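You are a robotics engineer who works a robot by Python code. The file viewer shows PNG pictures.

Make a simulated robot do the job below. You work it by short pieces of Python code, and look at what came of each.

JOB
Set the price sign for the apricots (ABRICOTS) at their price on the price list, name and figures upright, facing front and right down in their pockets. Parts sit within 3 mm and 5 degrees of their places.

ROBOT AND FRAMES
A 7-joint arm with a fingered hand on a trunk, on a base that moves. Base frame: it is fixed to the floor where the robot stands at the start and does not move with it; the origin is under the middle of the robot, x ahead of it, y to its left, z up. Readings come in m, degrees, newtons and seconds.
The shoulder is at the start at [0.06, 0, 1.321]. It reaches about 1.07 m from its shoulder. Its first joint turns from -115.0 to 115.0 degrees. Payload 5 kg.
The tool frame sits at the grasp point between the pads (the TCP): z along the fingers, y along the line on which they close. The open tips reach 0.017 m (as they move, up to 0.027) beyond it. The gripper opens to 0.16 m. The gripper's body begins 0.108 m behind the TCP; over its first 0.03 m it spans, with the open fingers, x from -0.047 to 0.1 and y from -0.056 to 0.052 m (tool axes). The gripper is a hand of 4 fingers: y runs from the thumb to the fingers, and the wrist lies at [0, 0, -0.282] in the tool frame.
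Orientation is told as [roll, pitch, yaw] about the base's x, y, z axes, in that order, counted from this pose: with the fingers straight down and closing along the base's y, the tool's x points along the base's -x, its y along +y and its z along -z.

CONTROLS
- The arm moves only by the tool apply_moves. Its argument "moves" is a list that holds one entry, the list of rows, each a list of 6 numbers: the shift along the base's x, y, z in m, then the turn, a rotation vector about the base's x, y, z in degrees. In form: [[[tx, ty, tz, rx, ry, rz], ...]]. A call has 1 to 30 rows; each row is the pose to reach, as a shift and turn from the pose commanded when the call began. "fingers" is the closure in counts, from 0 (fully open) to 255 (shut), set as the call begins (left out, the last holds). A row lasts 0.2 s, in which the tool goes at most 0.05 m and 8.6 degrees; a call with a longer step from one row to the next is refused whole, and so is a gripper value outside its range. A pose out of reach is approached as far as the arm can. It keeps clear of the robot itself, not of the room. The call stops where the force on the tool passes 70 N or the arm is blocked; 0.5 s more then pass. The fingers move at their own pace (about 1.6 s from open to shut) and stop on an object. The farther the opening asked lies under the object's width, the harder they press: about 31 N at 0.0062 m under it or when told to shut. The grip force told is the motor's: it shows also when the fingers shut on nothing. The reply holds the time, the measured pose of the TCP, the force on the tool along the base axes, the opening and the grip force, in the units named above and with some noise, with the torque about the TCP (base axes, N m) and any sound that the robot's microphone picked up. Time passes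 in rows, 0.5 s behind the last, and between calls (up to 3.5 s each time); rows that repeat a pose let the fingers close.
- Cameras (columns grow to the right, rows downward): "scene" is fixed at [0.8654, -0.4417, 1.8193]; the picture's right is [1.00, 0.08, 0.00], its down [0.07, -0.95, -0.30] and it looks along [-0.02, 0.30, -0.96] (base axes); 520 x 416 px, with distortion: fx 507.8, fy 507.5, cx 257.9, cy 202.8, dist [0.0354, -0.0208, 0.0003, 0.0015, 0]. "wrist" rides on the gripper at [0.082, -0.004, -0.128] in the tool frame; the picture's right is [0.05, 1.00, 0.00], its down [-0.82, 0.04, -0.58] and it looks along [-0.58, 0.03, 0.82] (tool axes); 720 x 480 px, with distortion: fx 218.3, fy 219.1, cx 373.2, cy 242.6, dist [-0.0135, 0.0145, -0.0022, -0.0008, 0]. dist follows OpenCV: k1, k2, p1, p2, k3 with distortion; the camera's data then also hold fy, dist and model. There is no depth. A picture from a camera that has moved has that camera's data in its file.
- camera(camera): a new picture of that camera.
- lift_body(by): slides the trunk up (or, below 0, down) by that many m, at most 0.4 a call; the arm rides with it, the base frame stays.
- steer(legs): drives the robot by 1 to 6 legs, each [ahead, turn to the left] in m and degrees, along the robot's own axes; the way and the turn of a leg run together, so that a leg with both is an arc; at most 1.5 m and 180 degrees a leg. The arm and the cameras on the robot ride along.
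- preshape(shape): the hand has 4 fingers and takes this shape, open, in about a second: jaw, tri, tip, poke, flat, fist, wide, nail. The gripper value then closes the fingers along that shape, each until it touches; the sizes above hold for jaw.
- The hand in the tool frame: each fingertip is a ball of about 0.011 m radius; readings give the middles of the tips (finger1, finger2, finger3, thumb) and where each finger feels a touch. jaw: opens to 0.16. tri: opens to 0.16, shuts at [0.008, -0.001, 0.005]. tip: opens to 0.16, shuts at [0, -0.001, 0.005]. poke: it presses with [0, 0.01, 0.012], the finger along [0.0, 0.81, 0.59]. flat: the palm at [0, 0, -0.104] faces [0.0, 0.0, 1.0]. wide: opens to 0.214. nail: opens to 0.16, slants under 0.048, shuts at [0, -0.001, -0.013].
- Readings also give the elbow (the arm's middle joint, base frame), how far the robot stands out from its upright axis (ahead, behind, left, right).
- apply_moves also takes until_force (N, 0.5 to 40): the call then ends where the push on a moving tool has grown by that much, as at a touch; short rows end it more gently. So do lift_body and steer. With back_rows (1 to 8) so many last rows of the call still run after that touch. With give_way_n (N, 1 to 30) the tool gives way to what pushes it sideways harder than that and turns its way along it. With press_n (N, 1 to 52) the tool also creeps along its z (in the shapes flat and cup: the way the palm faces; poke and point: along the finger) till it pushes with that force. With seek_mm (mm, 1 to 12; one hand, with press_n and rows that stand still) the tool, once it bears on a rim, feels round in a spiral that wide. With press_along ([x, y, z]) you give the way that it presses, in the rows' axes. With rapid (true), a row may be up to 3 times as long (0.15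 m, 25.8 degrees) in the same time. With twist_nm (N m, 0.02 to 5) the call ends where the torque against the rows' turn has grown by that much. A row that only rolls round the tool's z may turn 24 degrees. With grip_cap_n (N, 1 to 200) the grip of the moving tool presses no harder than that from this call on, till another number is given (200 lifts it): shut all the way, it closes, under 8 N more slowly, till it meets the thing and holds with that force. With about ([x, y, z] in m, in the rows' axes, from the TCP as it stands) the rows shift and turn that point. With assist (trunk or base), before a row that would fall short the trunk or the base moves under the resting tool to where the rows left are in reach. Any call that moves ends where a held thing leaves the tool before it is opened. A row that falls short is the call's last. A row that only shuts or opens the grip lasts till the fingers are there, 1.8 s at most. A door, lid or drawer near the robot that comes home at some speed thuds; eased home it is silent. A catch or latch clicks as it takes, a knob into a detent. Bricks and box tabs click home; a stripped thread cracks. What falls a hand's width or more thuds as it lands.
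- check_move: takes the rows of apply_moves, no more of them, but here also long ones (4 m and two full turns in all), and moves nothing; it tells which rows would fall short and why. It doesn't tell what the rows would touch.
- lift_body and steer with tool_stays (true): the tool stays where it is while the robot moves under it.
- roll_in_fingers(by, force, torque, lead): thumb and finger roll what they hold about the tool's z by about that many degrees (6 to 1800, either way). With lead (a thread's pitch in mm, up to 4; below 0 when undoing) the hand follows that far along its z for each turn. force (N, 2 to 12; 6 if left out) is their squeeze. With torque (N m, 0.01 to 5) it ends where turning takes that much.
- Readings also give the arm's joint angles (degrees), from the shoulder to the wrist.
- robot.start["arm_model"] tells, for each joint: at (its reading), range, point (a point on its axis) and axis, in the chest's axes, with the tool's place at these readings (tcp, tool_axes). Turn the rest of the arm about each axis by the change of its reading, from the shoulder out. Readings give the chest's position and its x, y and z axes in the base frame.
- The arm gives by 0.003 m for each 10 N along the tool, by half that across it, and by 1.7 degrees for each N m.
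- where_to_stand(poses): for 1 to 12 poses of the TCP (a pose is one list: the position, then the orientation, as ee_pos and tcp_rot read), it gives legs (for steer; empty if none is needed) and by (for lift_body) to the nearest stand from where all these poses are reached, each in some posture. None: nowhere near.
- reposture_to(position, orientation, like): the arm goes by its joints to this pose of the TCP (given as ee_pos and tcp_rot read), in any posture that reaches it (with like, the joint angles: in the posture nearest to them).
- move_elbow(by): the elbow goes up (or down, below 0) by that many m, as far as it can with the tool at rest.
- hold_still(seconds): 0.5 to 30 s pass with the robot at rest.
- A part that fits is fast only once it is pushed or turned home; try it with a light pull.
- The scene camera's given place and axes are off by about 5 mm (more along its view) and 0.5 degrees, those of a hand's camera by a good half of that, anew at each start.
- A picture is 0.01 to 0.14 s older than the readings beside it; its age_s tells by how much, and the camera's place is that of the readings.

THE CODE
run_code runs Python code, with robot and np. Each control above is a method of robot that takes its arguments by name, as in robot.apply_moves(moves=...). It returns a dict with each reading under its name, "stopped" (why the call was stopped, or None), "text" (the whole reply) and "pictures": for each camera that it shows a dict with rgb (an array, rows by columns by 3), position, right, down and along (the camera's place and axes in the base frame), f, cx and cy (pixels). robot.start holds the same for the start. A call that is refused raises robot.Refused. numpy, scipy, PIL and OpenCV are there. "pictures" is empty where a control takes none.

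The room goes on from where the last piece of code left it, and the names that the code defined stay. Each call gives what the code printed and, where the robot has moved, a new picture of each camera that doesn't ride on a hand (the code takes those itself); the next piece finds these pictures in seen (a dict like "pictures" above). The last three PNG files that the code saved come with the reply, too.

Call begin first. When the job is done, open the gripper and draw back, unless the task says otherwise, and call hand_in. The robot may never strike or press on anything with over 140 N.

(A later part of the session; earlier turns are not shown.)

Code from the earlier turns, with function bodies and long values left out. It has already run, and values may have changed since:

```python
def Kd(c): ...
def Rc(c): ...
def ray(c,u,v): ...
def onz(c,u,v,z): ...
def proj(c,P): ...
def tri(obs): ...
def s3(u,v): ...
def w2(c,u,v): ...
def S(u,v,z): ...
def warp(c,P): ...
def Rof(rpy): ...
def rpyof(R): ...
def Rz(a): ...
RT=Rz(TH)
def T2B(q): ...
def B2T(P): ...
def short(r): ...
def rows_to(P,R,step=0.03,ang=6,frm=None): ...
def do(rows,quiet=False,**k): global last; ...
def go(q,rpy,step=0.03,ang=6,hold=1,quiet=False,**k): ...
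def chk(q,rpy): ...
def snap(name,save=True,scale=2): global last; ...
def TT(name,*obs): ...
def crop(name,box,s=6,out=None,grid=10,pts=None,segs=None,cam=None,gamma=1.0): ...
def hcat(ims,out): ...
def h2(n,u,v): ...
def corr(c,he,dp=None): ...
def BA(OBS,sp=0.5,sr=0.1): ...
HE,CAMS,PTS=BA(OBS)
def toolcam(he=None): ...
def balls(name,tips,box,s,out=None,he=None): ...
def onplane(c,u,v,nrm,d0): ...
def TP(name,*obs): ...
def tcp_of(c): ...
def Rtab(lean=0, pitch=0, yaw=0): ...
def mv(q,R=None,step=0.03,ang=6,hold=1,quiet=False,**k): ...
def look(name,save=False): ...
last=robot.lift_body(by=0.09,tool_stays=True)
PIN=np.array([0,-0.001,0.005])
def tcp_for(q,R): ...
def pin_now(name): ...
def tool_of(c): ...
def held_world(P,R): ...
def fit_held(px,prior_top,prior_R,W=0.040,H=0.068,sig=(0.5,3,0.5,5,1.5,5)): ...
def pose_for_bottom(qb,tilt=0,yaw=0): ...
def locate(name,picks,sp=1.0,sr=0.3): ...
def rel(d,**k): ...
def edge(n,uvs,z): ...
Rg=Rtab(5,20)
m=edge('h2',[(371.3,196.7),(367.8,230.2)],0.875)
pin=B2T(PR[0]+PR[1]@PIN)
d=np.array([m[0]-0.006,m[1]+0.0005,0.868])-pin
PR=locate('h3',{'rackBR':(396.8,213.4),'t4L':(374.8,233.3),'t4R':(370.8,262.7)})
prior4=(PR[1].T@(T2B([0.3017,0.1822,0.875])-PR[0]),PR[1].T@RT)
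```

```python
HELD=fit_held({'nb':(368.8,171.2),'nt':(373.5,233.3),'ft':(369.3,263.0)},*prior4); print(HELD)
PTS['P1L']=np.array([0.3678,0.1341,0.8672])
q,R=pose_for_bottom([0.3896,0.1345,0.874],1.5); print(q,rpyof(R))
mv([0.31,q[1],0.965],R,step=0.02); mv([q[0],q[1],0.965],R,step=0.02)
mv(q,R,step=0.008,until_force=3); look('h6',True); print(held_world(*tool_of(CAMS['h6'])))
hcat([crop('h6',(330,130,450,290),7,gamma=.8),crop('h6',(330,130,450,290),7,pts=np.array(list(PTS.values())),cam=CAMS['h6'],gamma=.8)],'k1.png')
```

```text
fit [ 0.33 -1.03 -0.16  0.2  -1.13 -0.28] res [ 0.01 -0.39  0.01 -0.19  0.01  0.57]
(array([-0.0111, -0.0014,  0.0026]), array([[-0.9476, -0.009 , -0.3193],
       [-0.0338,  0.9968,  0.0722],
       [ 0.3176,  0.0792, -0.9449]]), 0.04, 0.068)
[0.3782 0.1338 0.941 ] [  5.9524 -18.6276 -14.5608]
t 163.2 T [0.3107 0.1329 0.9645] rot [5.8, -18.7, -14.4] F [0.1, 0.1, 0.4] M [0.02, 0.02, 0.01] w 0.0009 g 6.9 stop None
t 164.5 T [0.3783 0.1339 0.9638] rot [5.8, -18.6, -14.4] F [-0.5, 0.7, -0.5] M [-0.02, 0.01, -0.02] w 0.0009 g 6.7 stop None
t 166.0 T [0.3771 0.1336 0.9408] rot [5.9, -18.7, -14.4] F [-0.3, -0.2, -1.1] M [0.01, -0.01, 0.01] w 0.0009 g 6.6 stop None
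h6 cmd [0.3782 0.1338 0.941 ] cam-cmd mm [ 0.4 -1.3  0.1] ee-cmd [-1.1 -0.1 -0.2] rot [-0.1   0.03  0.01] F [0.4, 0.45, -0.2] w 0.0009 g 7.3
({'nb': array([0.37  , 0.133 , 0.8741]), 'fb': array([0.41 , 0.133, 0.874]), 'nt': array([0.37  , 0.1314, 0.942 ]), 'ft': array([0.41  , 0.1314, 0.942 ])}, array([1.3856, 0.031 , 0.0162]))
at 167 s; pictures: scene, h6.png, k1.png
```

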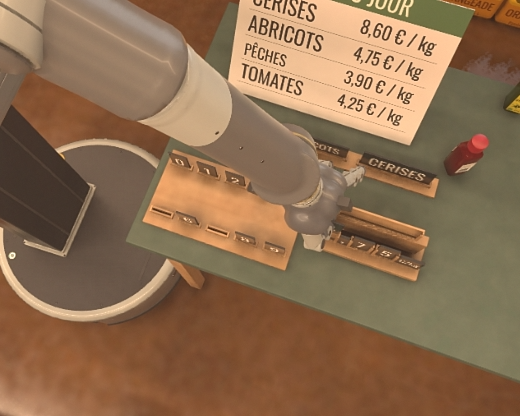

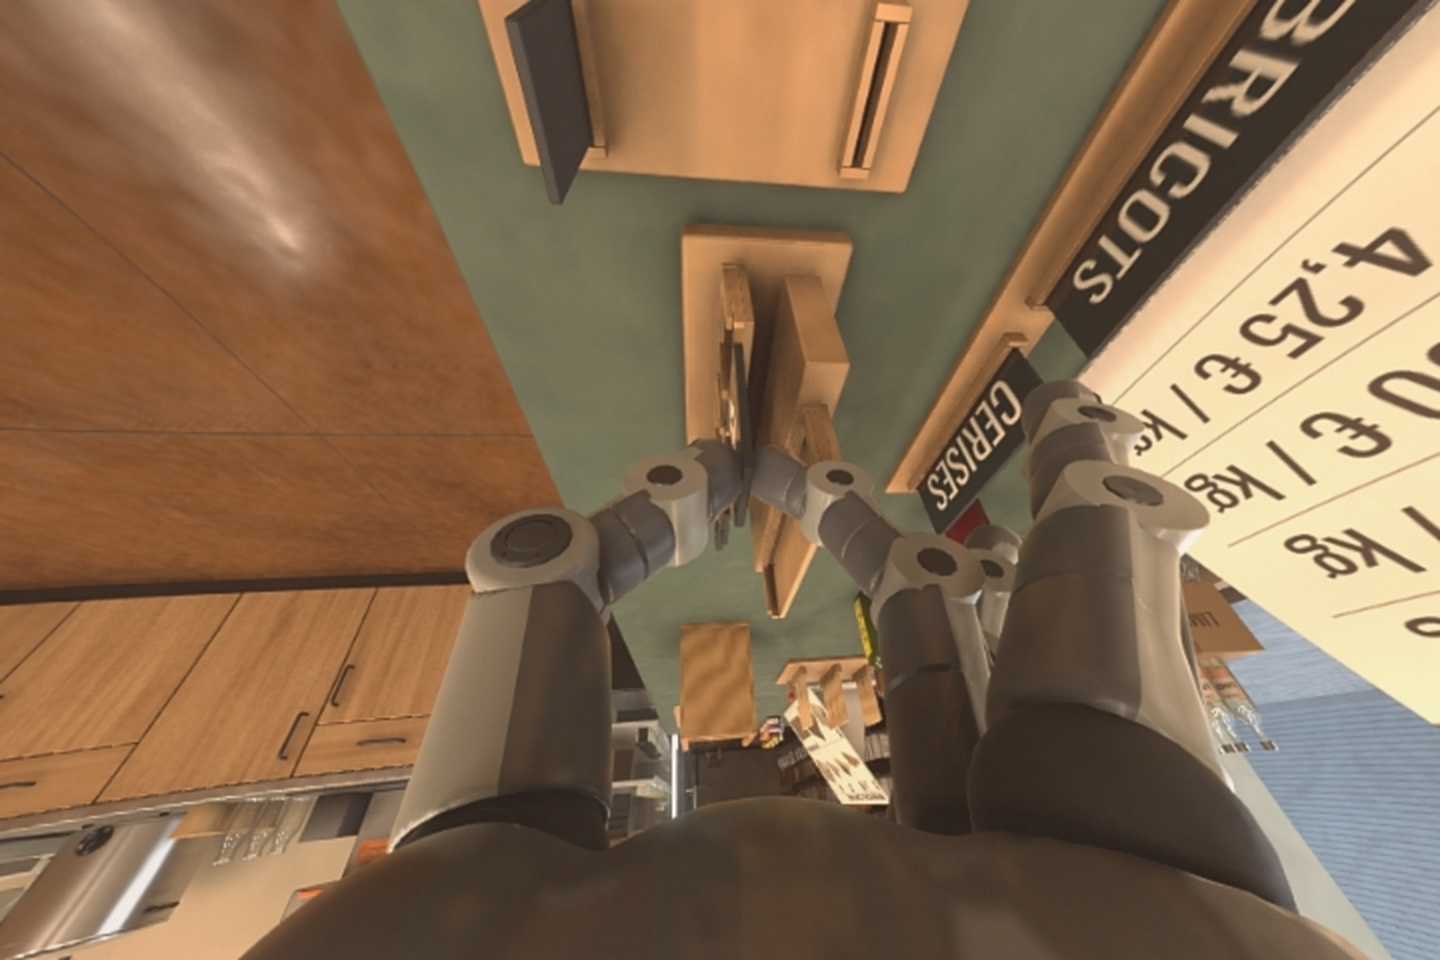

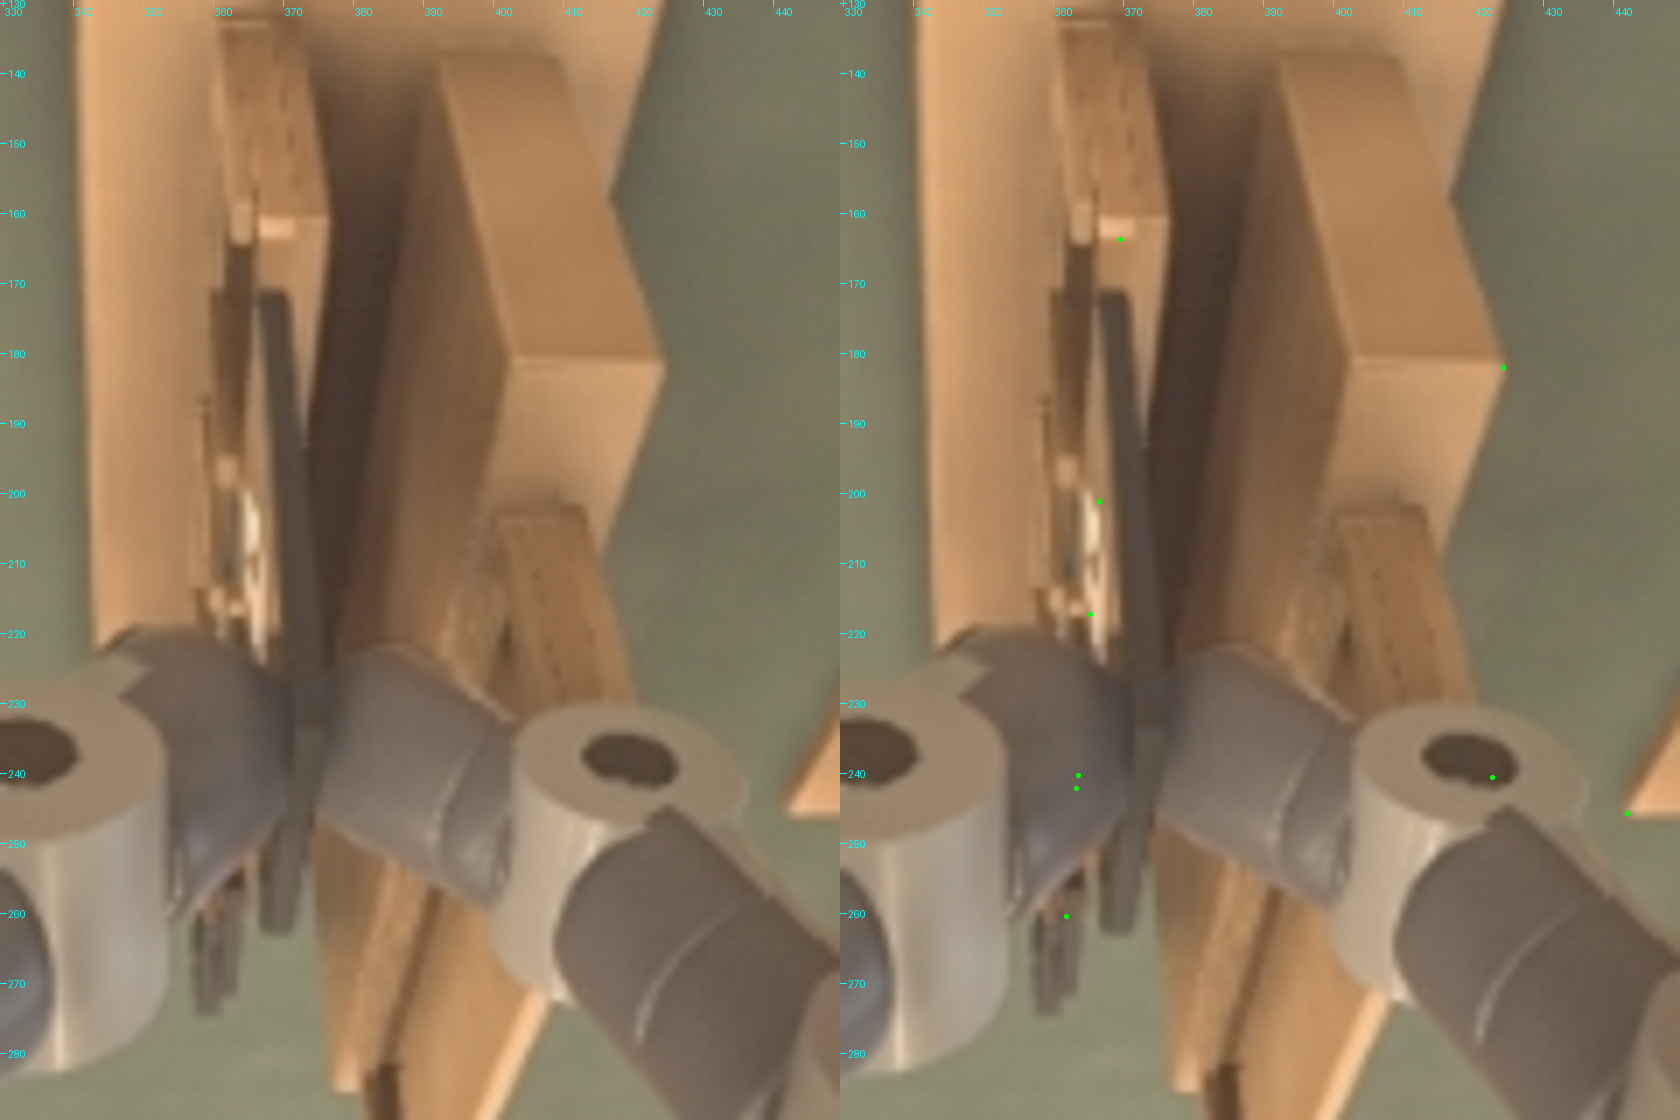

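```python
PR=locate('h6',{'stepBL':(424.5,181.6),'rackBR':(452.0,95.3),'rackFR':(261.7,81.3),'nameFR':(442.0,245.8),'NbR':(390.5,308.0),'abrR':(544.0,178.8),'cerR':(469.0,267.5)})
hw=held_world(*PR); print(hw)
TP('P1L outer',('g6',375.6,84.3),('h6',369.1,160.6),('b2',372.7,56.3))
TP('P1L inner',('g6',375.4,89.0),('h6',368.9,163.6),('b2',372.4,61.6))
print(B2T(onz(CAMS['h6'],368.9,163.6,0.865)),B2T(onz(CAMS['h6'],368.8,171.2,hw[0]['nb'][2])))
```

```text
loc [ 1.01 -0.13 -0.78] [ 0.22 -0.14  0.21] res [-0.7 -0.4 -0.8  0.1  0.2 -0.2 -0.8 -0.6  1.5 -0.4  0.6  1.   0.2  0.5]
({'nb': array([0.3713, 0.1339, 0.8736]), 'fb': array([0.4113, 0.1341, 0.8737]), 'nt': array([0.3712, 0.132 , 0.9416]), 'ft': array([0.4112, 0.1322, 0.9417])}, array([ 1.6067, -0.1094,  0.2263]))
P1L outer [0.3663 0.1343 0.8664] [[-0.1, -0.2], [-0.1, 0.0], [0.2, 0.2]]
P1L inner [0.3691 0.1343 0.8666] [[-0.1, -0.4], [-0.1, 0.1], [0.3, 0.4]]
[0.3702 0.1346 0.865 ] [0.3717 0.1339 0.8736]
at 167 s; pictures: none, as the robot has not moved
```

```python
rel([-0.0016,0.0008,0]); r=rel([0,0,-0.0055],step=0.001,until_force=2); look('h7'); print(held_world(*tool_of(CAMS['h7'])))
hcat([crop('h6',(352,150,388,220),14,gamma=.8),crop('h7',(352,150,388,220),14,gamma=.8)],'k1.png')
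```

```text
t 167.0 T [0.3753 0.1354 0.9402] rot [5.9, -18.7, -14.4] F [-0.2, -1.0, 0.3] M [0.03, 0.02, -0.06] w 0.0009 g 7.4 stop None
t 168.6 T [0.3766 0.1346 0.9364] rot [5.8, -18.6, -14.4] F [0.5, 0.9, 0.2] M [-0.04, 0.0, -0.02] w 0.0009 g 7.1 stop None
h7 cmd [0.3766 0.1346 0.9355] cam-cmd mm [ 1.  -0.6 -0.1] ee-cmd [ 0.1 -0.1  0.9] rot [-0.06 -0.04  0.18] F [0.32, -0.43, 0.27] w 0.0009 g 6.5
({'nb': array([0.369 , 0.1346, 0.8684]), 'fb': array([0.409 , 0.1347, 0.8684]), 'nt': array([0.369 , 0.1329, 0.9364]), 'ft': array([0.409 , 0.133 , 0.9364])}, array([ 1.4198, -0.0375,  0.1909]))
at 169 s; pictures: scene, k1.png
```

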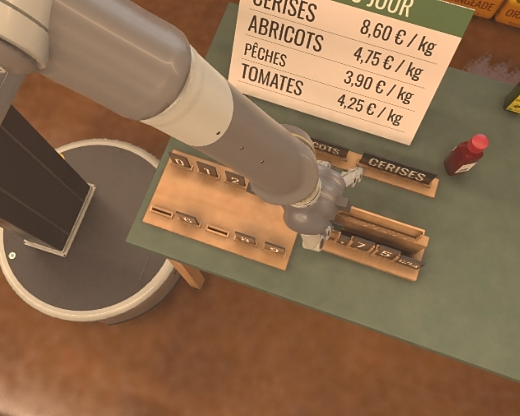

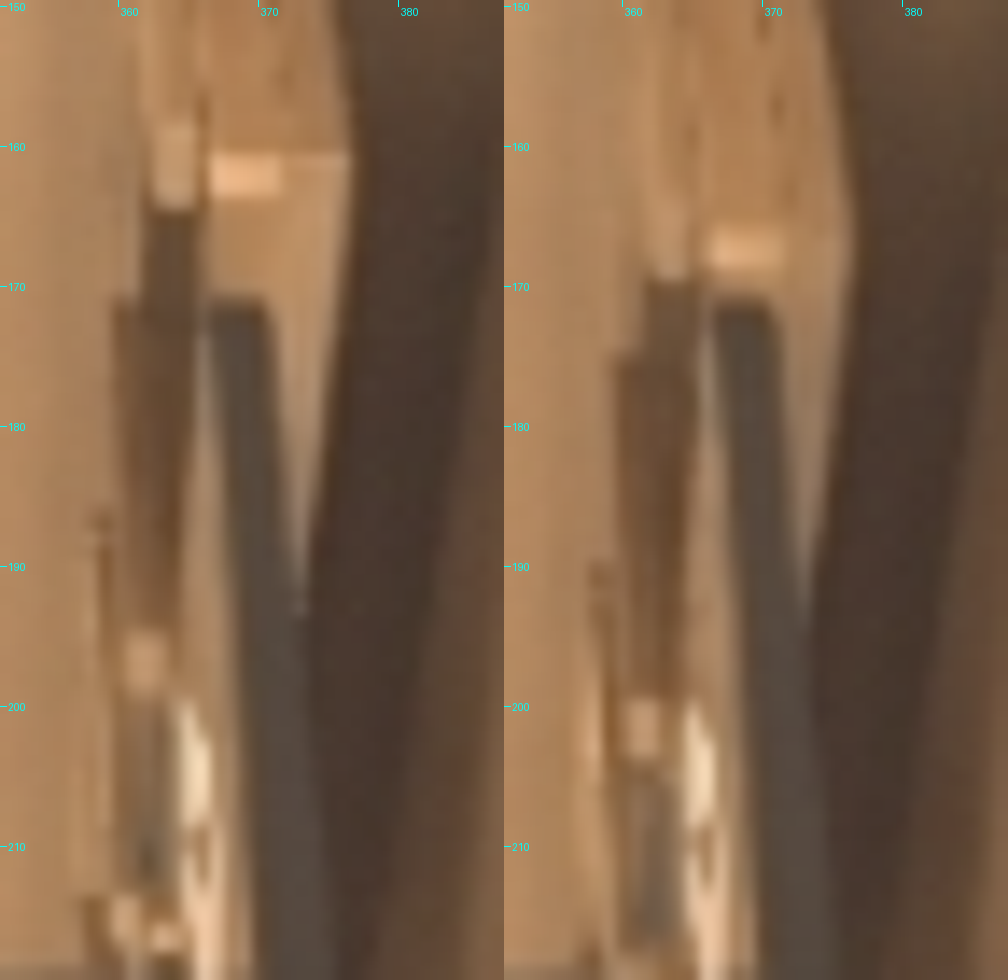

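```python
rel([-0.0003,0.0005,0]); r=rel([0,0,-0.003],step=0.001,until_force=2); look('h8')
if not r['stopped']:
    r=rel([0,0,-0.006],step=0.001,until_force=2); look('h9'); print(held_world(*tool_of(CAMS['h9'])))
    hcat([crop('h8',(352,155,388,270),9,gamma=.8),crop('h9',(352,155,388,270),9,gamma=.8)],'k1.png')
else: crop('h8',(352,155,388,225),14,'k1.png',gamma=.8)
```

```text
t 169.6 T [0.3769 0.1352 0.9359] rot [5.9, -18.8, -14.4] F [0.6, 0.3, -0.1] M [0.0, -0.01, -0.05] w 0.0009 g 6.9 stop None
t 170.8 T [0.375  0.1354 0.9335] rot [5.9, -18.8, -14.4] F [-0.2, -0.2, 0.9] M [-0.01, -0.03, -0.03] w 0.0009 g 7.1 stop None
h8 cmd [0.3763 0.1351 0.9325] cam-cmd mm [-0.4 -1.3 -0.6] ee-cmd [-1.2  0.3  1.2] rot [-0.09  0.06  0.13] F [-0.38, -0.02, 0.0] w 0.0009 g 6.6
t 173.0 T [0.3753 0.135  0.9304] rot [5.8, -18.7, -14.5] F [-0.4, -0.1, 1.0] M [-0.02, -0.02, -0.01] w 0.0008 g 7.2 stop stopped in row 6: the force on the tool changed by as much as was asked; the commanded pose now lies on the row's line, as far along as the tool got
h9 cmd [0.3753 0.135  0.9304] cam-cmd mm [ 2.7 -0.4 -1.9] ee-cmd [0. 0. 0.] rot [ 0.07 -0.05  0.1 ] F [0.12, -0.07, 0.9] w 0.0008 g 6.9
({'nb': array([0.3695, 0.1351, 0.8615]), 'fb': array([0.4095, 0.1352, 0.8615]), 'nt': array([0.3694, 0.1334, 0.9294]), 'ft': array([0.4094, 0.1335, 0.9295])}, array([ 1.4138, -0.1216,  0.1208]))
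at 173 s; pictures: scene, k1.png
```

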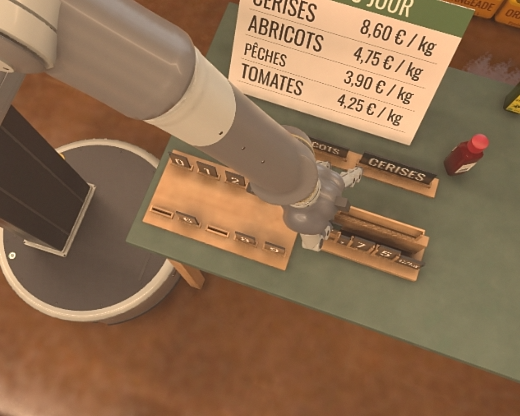

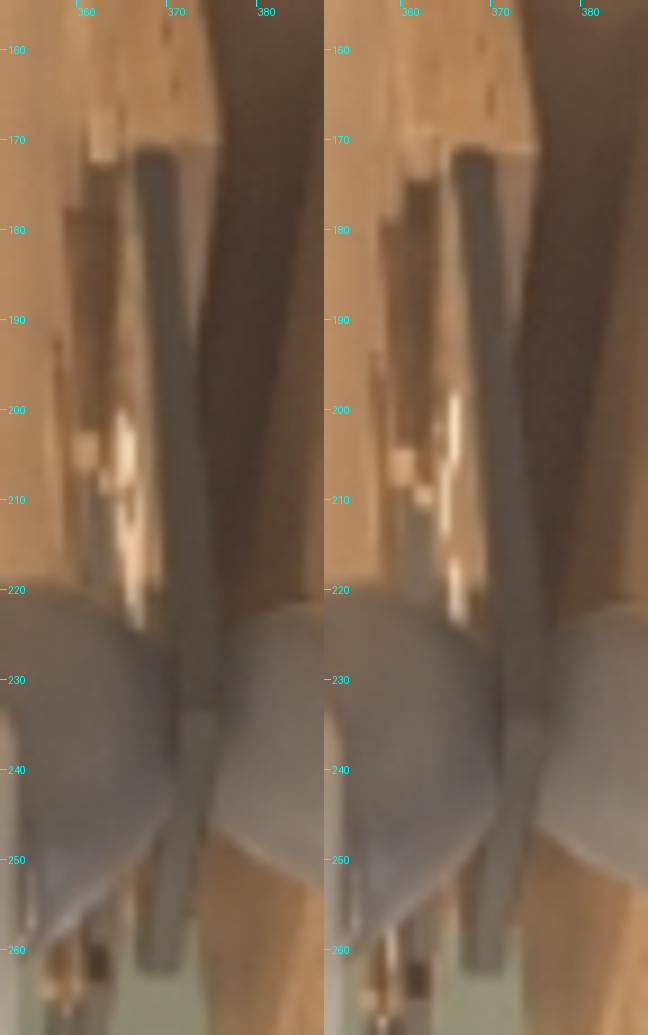

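```python
rel([0,0,0.003],step=0.002); look('h10'); rel([0.0032,0,0]); look('h11'); print(held_world(*tool_of(CAMS['h11'])))
hcat([crop(n,(352,155,388,220),14,gamma=.8) for n in ('h9','h10','h11')],'k1.png')
```

```text
t 174.1 T [0.3752 0.1348 0.9331] rot [5.8, -18.7, -14.4] F [0.5, -0.3, 0.0] M [-0.02, 0.02, 0.02] w 0.0008 g 6.7 stop None
h10 cmd [0.3753 0.135  0.9334] cam-cmd mm [ 2.8 -0.3 -0.7] ee-cmd [ 0.1 -0.2 -0.4] rot [-0.06 -0.    0.09] F [-0.39, -0.1, -0.33] w 0.0008 g 6.9
t 175.1 T [0.3776 0.1356 0.9342] rot [5.9, -18.7, -14.4] F [-0.3, -0.5, -0.6] M [0.0, 0.0, -0.03] w 0.0008 g 6.8 stop None
h11 cmd [0.3785 0.135  0.9334] cam-cmd mm [ 1.5 -0.9 -0.2] ee-cmd [-0.8  0.6  0.6] rot [0.07 0.01 0.04] F [0.16, -0.16, -0.28] w 0.0008 g 7.0
({'nb': array([0.3715, 0.1346, 0.8661]), 'fb': array([0.4115, 0.1347, 0.8662]), 'nt': array([0.3714, 0.133 , 0.9341]), 'ft': array([0.4114, 0.133 , 0.9342])}, array([ 1.406 , -0.0632,  0.0616]))
at 176 s; pictures: scene, k1.png
```

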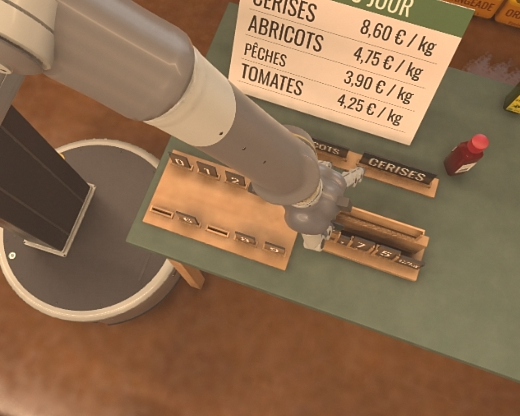

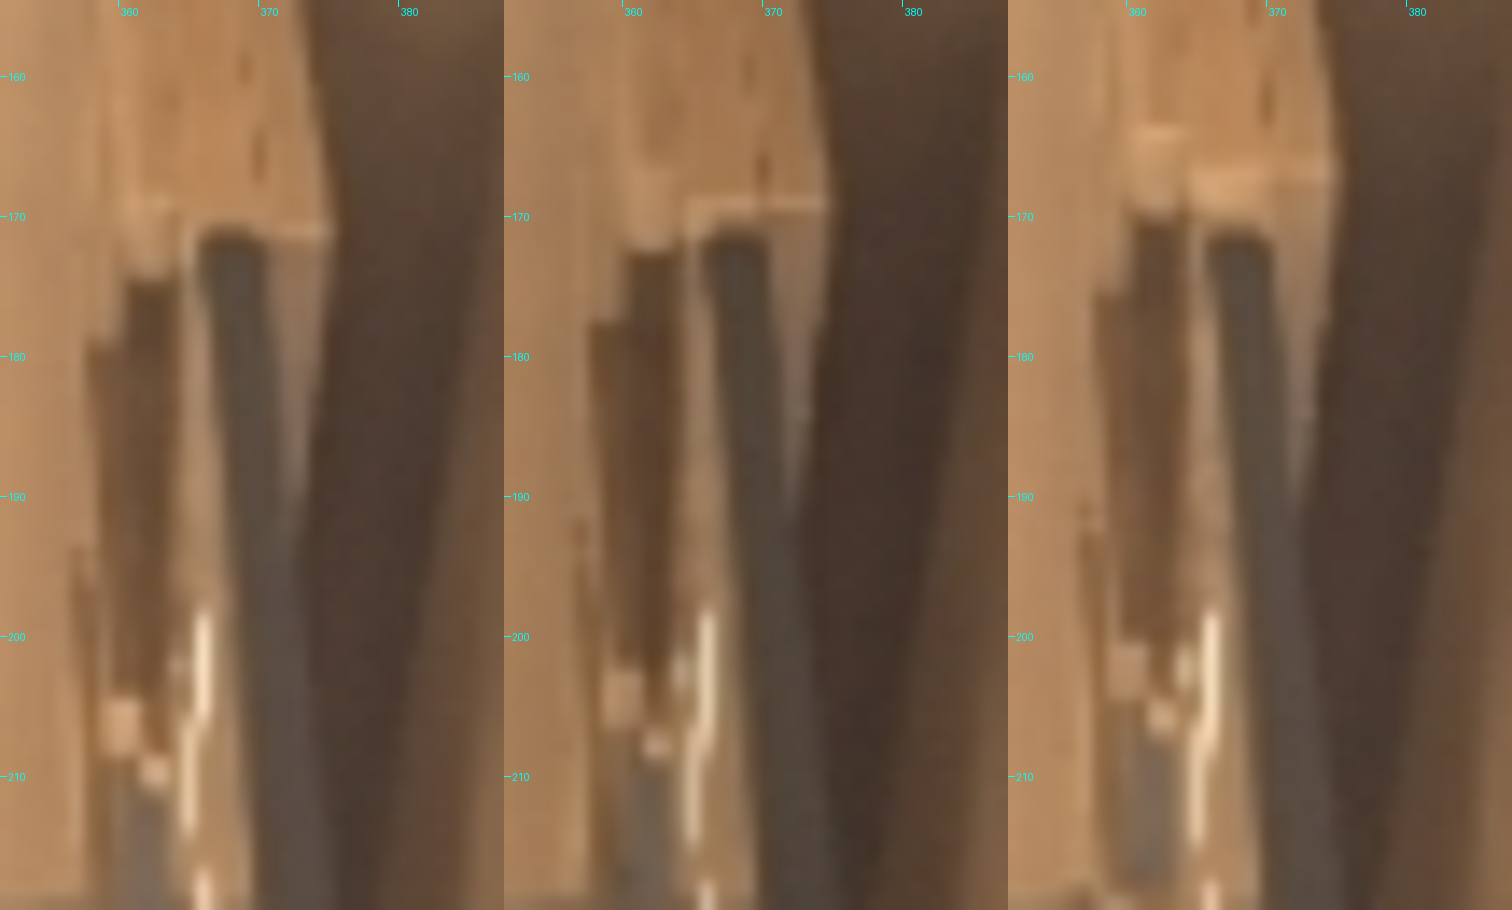

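```python
rel([0.0008,-0.0005,0]); r=rel([0,0,-0.008],step=0.001,until_force=2); look('h12'); print(held_world(*tool_of(CAMS['h12'])))
hcat([crop(n,(352,155,388,220),14,gamma=.8) for n in ('h11','h12')],'k1.png')
```

```text
t 176.1 T [0.3784 0.1337 0.9324] rot [5.9, -18.7, -14.4] F [-0.4, 0.0, -0.1] M [-0.02, 0.03, 0.0] w 0.0008 g 7.3 stop None
t 178.3 T [0.3793 0.1342 0.9245] rot [5.9, -18.7, -14.4] F [0.3, -0.4, -0.5] M [0.01, 0.02, -0.01] w 0.0008 g 7.0 stop None
h12 cmd [0.3793 0.1345 0.9254] cam-cmd mm [ 1.7 -0.1 -2.4] ee-cmd [-0.1 -0.1 -1. ] rot [0.09 0.05 0.14] F [-0.24, 0.0, -0.01] w 0.0008 g 6.5
({'nb': array([0.3724, 0.135 , 0.856 ]), 'fb': array([0.4124, 0.1351, 0.856 ]), 'nt': array([0.3724, 0.1332, 0.924 ]), 'ft': array([0.4124, 0.1334, 0.924 ])}, array([ 1.4346, -0.0235,  0.1609]))
at 179 s; pictures: scene, k1.png
```

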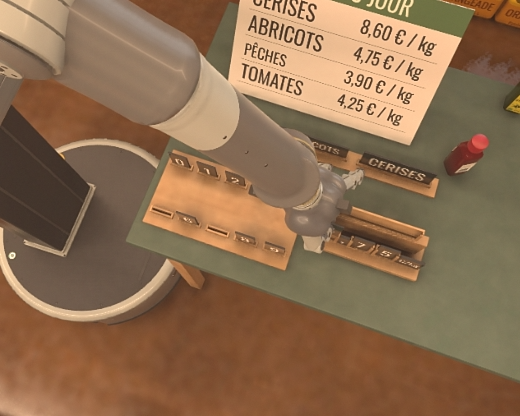

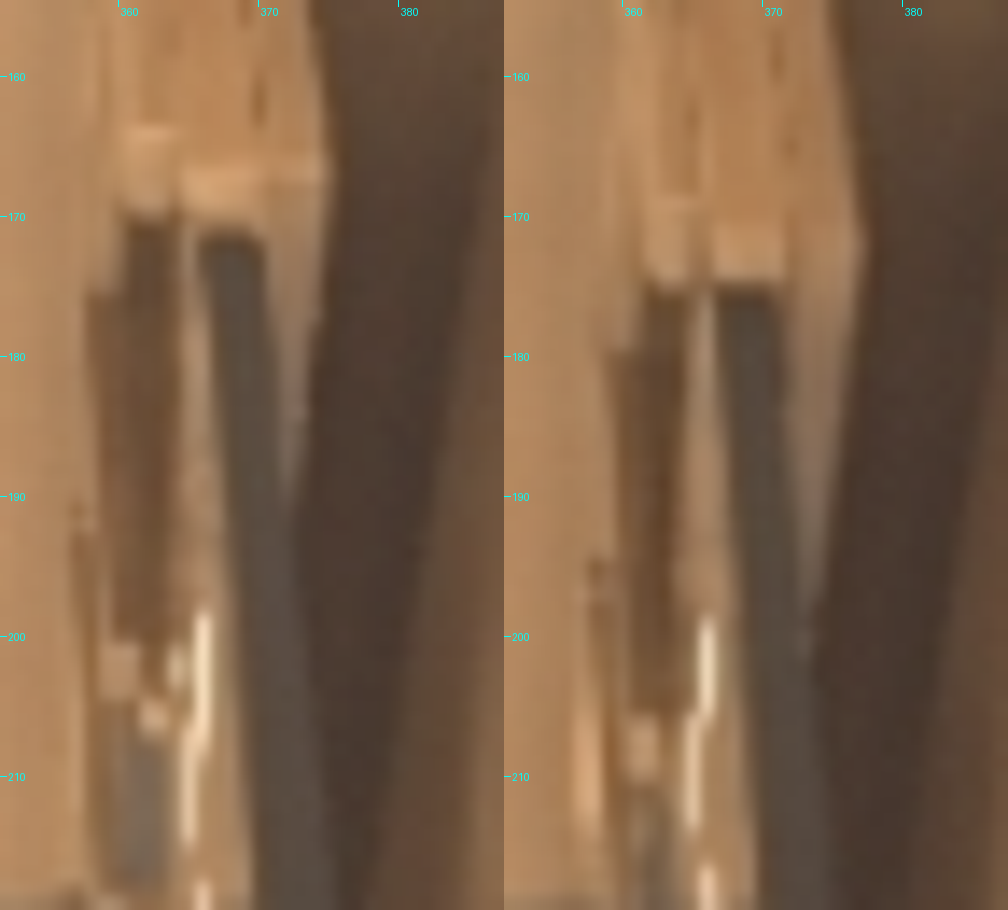

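```python
r=rel([0,0,-0.015],step=0.002,until_force=2.5); look('h13')
if not r['stopped']:
    r=rel([0,0.0003,-0.014],step=0.002,until_force=2.5); look('h14'); print(held_world(*tool_of(CAMS['h14'])),last.get('touch'))
    hcat([crop(n,(340,160,450,290),7,gamma=.8) for n in ('h13','h14')],'k1.png')
else: crop('h13',(340,160,450,290),7,'k1.png',gamma=.8)
```

```text
t 180.8 T [0.3787 0.1341 0.91  ] rot [5.9, -18.7, -14.4] F [0.5, -0.2, 0.7] M [0.03, 0.01, -0.01] w 0.0008 g 6.8 stop None
h13 cmd [0.3793 0.1345 0.9104] cam-cmd mm [-0.2 -1.5 -3.3] ee-cmd [-0.6 -0.4 -0.4] rot [0.12 0.05 0.11] F [0.3, 0.12, -0.03] w 0.0008 g 6.9
t 183.3 T [0.3794 0.1349 0.8941] rot [5.9, -18.7, -14.4] F [-0.6, 0.2, 0.4] M [-0.01, 0.0, 0.01] w 0.0008 g 7.0 stop None
h14 cmd [0.3793 0.1348 0.8964] cam-cmd mm [ 0.8  0.2 -2.4] ee-cmd [ 0.1  0.1 -2.2] rot [0.02 0.01 0.04] F [-0.24, -0.11, -0.55] w 0.0008 g 7.0
({'nb': array([0.3716, 0.1354, 0.827 ]), 'fb': array([0.4116, 0.1355, 0.8271]), 'nt': array([0.3715, 0.1338, 0.895 ]), 'ft': array([0.4115, 0.1339, 0.8951])}, array([ 1.3571, -0.0647,  0.063 ])) [None, [0.0, 0.0015, 0.0058], None, [-0.0004, -0.0023, 0.0045]]
at 184 s; pictures: scene, k1.png
```

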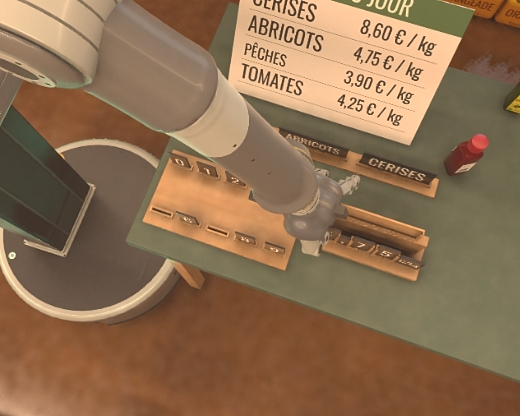

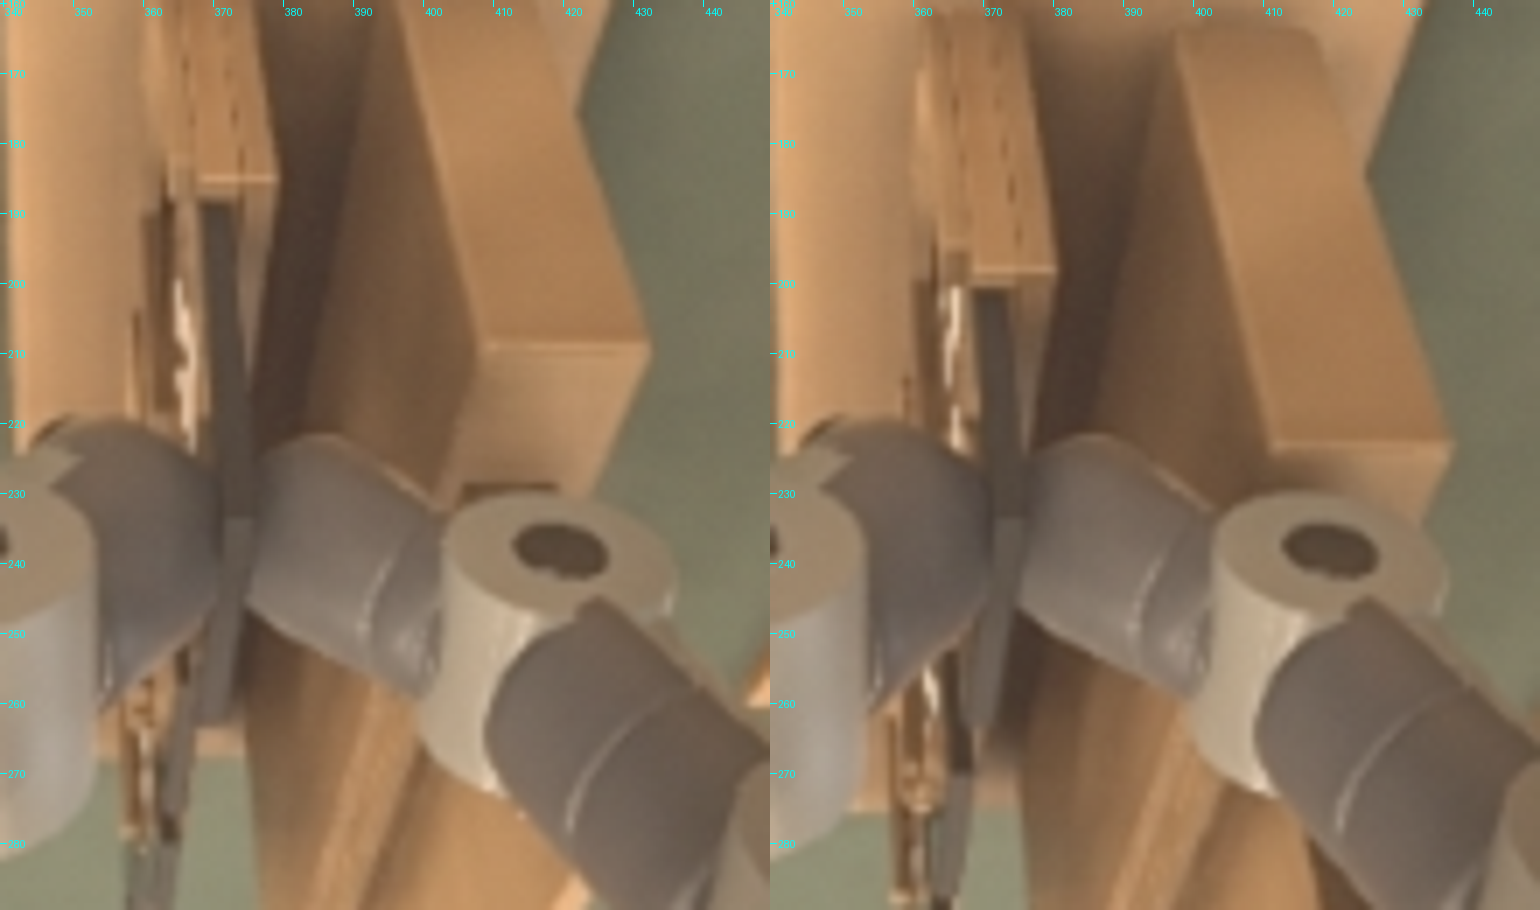

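```python
do([[0]*6]*4,fingers=240); look('h15')
rel([-0.007,0,0.02],step=0.004); look('h16'); rel([-0.02,0,0.06],step=0.015)
mv([0.33,0.15,0.99],Rtab(0)); 
last=robot.preshape(shape='jaw'); short(last)
do([[0]*6]*2,fingers=190,grip_cap_n=200)
last=robot.hold_still(seconds=1.5); print(last['text'])
look('i0',True)
hcat([crop(n,(340,160,450,290),7,gamma=.8) for n in ('h15','h16')],'k1.png')
TP('list BL',h2('a1',1228,240),h2('e1',1308,323),h2('e2',1222,402))
TP('list BR',h2('a3',1081,339),h2('d3',276,269),h2('d4',165,258),h2('b1',1088,500))
TP('list TR',('h6',718,362),('h2',667,480)) 
c,a,b=s3(1425,30); 
for z in (1.0,1.05,1.1,1.15): print(B2T(onz(c,a,b,z)))
```

```text
t 185.7 T [0.3793 0.1337 0.8948] rot [5.9, -18.7, -14.5] F [-0.8, -2.3, 1.3] M [0.02, -0.02, 0.0] w 0.0079 g 0.1 stop None
h15 cmd [0.3793 0.1348 0.8964] cam-cmd mm [ 0.6 -1.  -1.1] ee-cmd [-0.  -1.1 -1.5] rot [ 0.02 -0.02  0.15] F [-0.47, -2.44, 1.92] w 0.0077 g 0.2
t 188.2 T [0.3718 0.1354 0.916 ] rot [5.9, -18.7, -14.4] F [-0.5, -1.2, -1.0] M [-0.01, -0.01, 0.0] w 0.0091 g 0.1 stop None
h16 cmd [0.3723 0.1348 0.9164] cam-cmd mm [ 2.3  0.4 -1.9] ee-cmd [-0.4  0.7 -0.4] rot [-0.02  0.09  0.12] F [-0.12, -0.02, -0.24] w 0.0091 g 0.1
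t 190.2 T [0.3529 0.1339 0.9767] rot [5.8, -18.7, -14.4] F [-0.8, -0.4, 0.0] M [-0.01, 0.0, 0.02] w 0.0091 g 0.0 stop None
t 191.3 T [0.3302 0.1499 0.9917] rot [-0.4, 0.0, -14.8] F [-0.2, -0.1, -0.1] M [0.02, 0.0, 0.03] w 0.0091 g 0.0 stop None
t 192.2 T [0.3303 0.1494 0.9918] rot [-0.4, -0.1, -14.8] F [0.4, -0.3, -0.2] M [0.0, 0.02, 0.0] w 0.1597 g 0.0 stop None
t 195.1 T [0.3303 0.1494 0.9918] rot [-0.3, -0.1, -14.8] F [-0.9, -0.9, 0.3] M [-0.04, 0.01, 0.04] w 0.0403 g 0.1 stop None
clock: 196.6
ee_pos: [0.9337, -0.1656, 0.9918]
tcp_rot: [-0.3, -0.1, -14.8]
force: [1.0, -0.8, 0.8]
mean force: [0.09, 0.17, 0.35]
ft_torque: [0.01, -0.01, 0.02]
width: 0.0407
gripper_force: 0.1
shape: jaw
fingertips: [[0.0294, 0.0307, 0.0061], [-0.0002, 0.0307, 0.0068], [-0.0301, 0.0312, 0.0057], [-0.0001, -0.0323, 0.0039]]
joint angles: [13.6, 46.7, 24.9, 98.9, -40.9, 47.3, -74.4]
elbow: [0.6522, -0.2116, 1.5466]
trunk travel left (down, up): [-0.919, 0.071]
robot x, y, heading: [0.3154, -0.0749, -13.0]
stands out: [0.686, 0.302, 0.345, 0.345]
chest position: [0.3127, -0.0715, 1.31]
chest axes: [[0.9738, -0.2273, -0.0001], [0.2273, 0.9738, -0.0001], [0.0001, 0.0, 1.0]]
i0 cmd [0.33 0.15 0.99] cam-cmd mm [-0.3 -1.   1.1] ee-cmd [ 0.3 -0.6  1.8] rot [-0.25 -0.04 -0.22] F [-0.47, 0.33, -0.11] w 0.0407 g 0.1
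list BL [0.0823 0.3914 0.8098] [[3.5, -1.9], [1.1, 0.8], [-4.2, 0.4]]
list BR [0.502  0.3908 0.8071] [[-0.7, 0.0], [-0.9, 0.2], [-0.2, -0.2], [0.1, -0.2]]
list TR [0.414  0.3999 1.0421] [[76.6, 28.3], [-46.2, -34.1]]
[0.5133 0.6008 1.    ]
[0.5024 0.5559 1.05  ]
[0.4914 0.511  1.1   ]
[0.4805 0.4661 1.15  ]
at 197 s; pictures: scene, i0.png, k1.png
```

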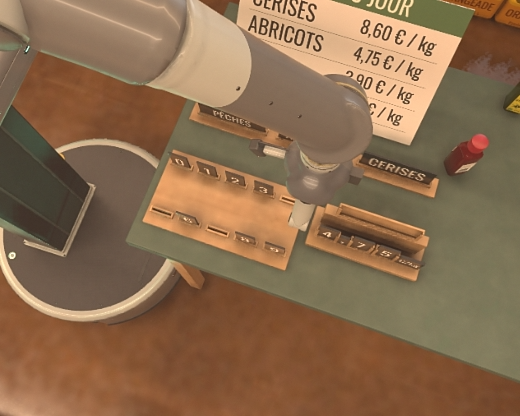

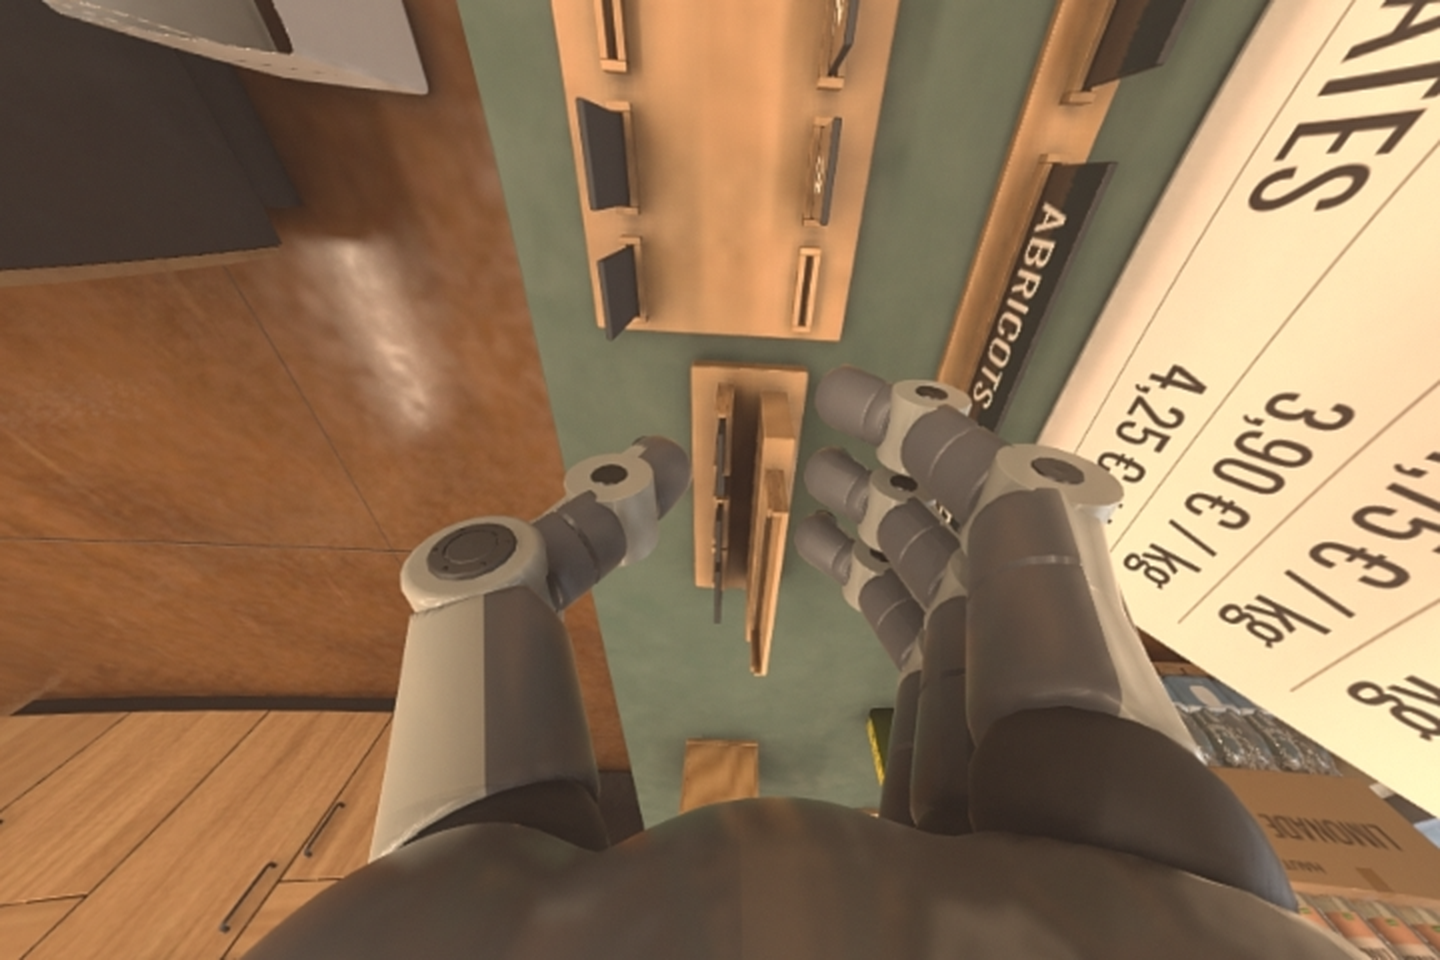

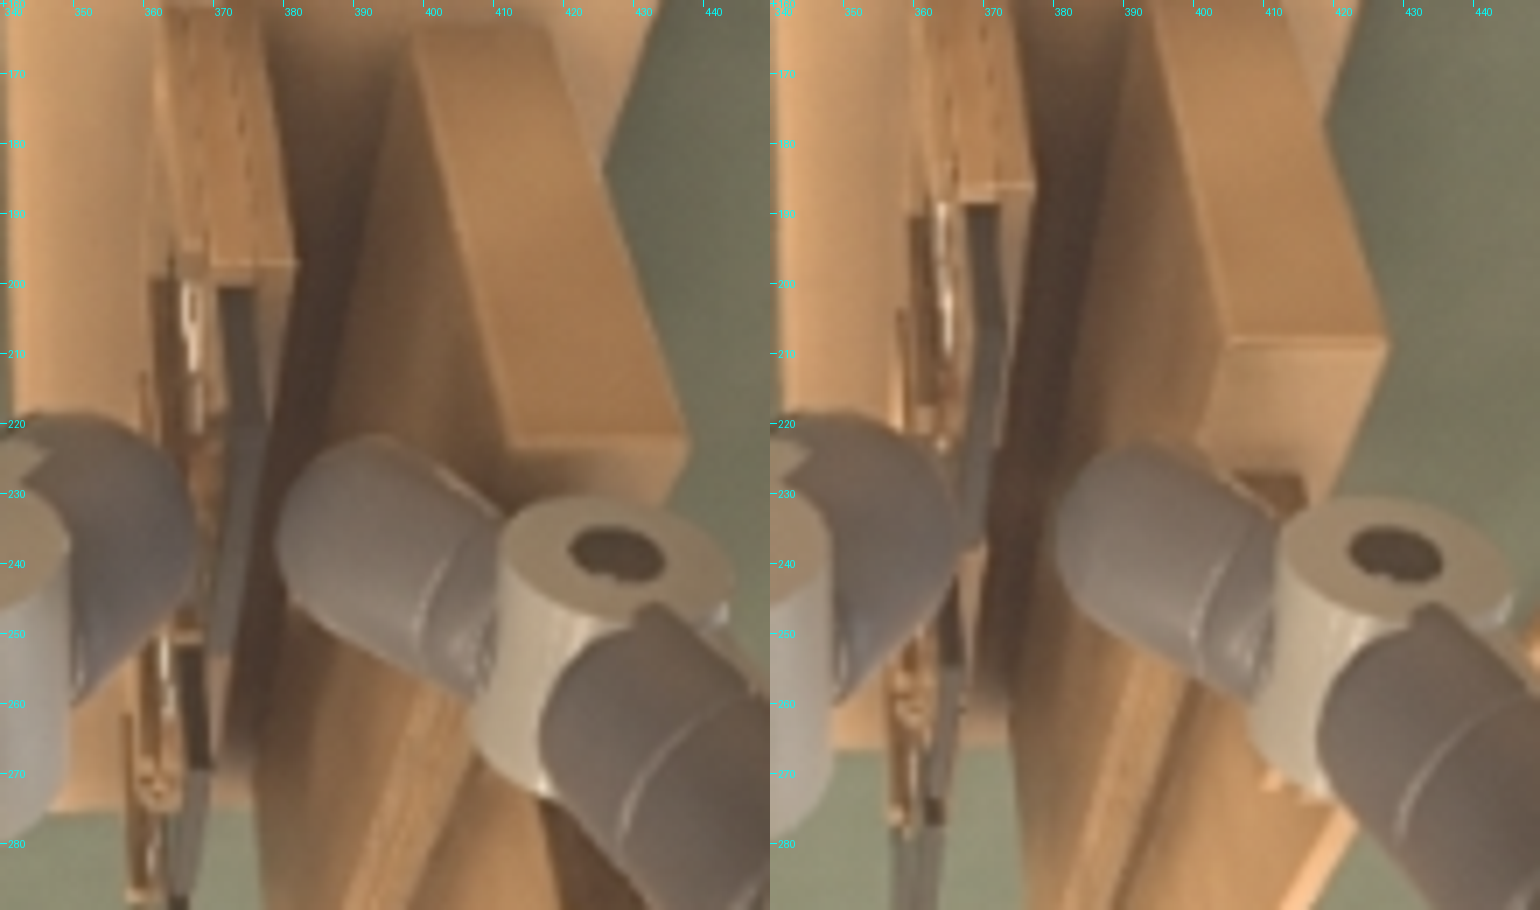

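```python
mv([0.36,0.30,0.97],Rtab(3),until_force=4); look('i1')
mv([0.306,0.3125,0.92],Rtab(5),step=0.01,until_force=4); look('i2',True); print(last['joint angles'],B2T(last['elbow']))
hcat([crop('i1',(360,20,420,140),8,gamma=.7),crop('i1',(355,150,415,270),8,gamma=.7)],'k1.png')
hcat([crop('i2',(350,90,410,190),9,gamma=.7),crop('i2',(340,210,400,310),9,gamma=.7)],'k2.png')
```

```text
t 203.9 T [0.3609 0.302  0.9693] rot [2.6, 0.1, -14.8] F [0.0, -0.2, -0.4] M [-0.01, -0.02, -0.01] w 0.0407 g 0.1 stop None
i1 cmd [0.36 0.3  0.97] cam-cmd mm [ 0.4  1.9 -1.9] ee-cmd [ 1.1  2.2 -0.7] rot [-0.17  0.21 -0.24] F [0.0, -0.25, -0.2] w 0.0407 g 0.0
t 207.7 T [0.3044 0.3123 0.9202] rot [5.0, -0.2, -14.7] F [0.5, -0.4, -0.7] M [-0.01, 0.03, 0.02] w 0.0407 g 0.0 stop None
i2 cmd [0.306  0.3125 0.92  ] cam-cmd mm [ 2.2 -1.2  0.6] ee-cmd [-1.4 -0.3  0.3] rot [-0.05 -0.11 -0.19] F [0.31, 0.09, -0.3] w 0.0407 g 0.0
[-0.9, 56.1, 24.6, 94.9, -39.1, 38.8, -58.7] [0.1053 0.1171 1.4957]
at 208 s; pictures: scene, i2.png, k1.png, k2.png
```

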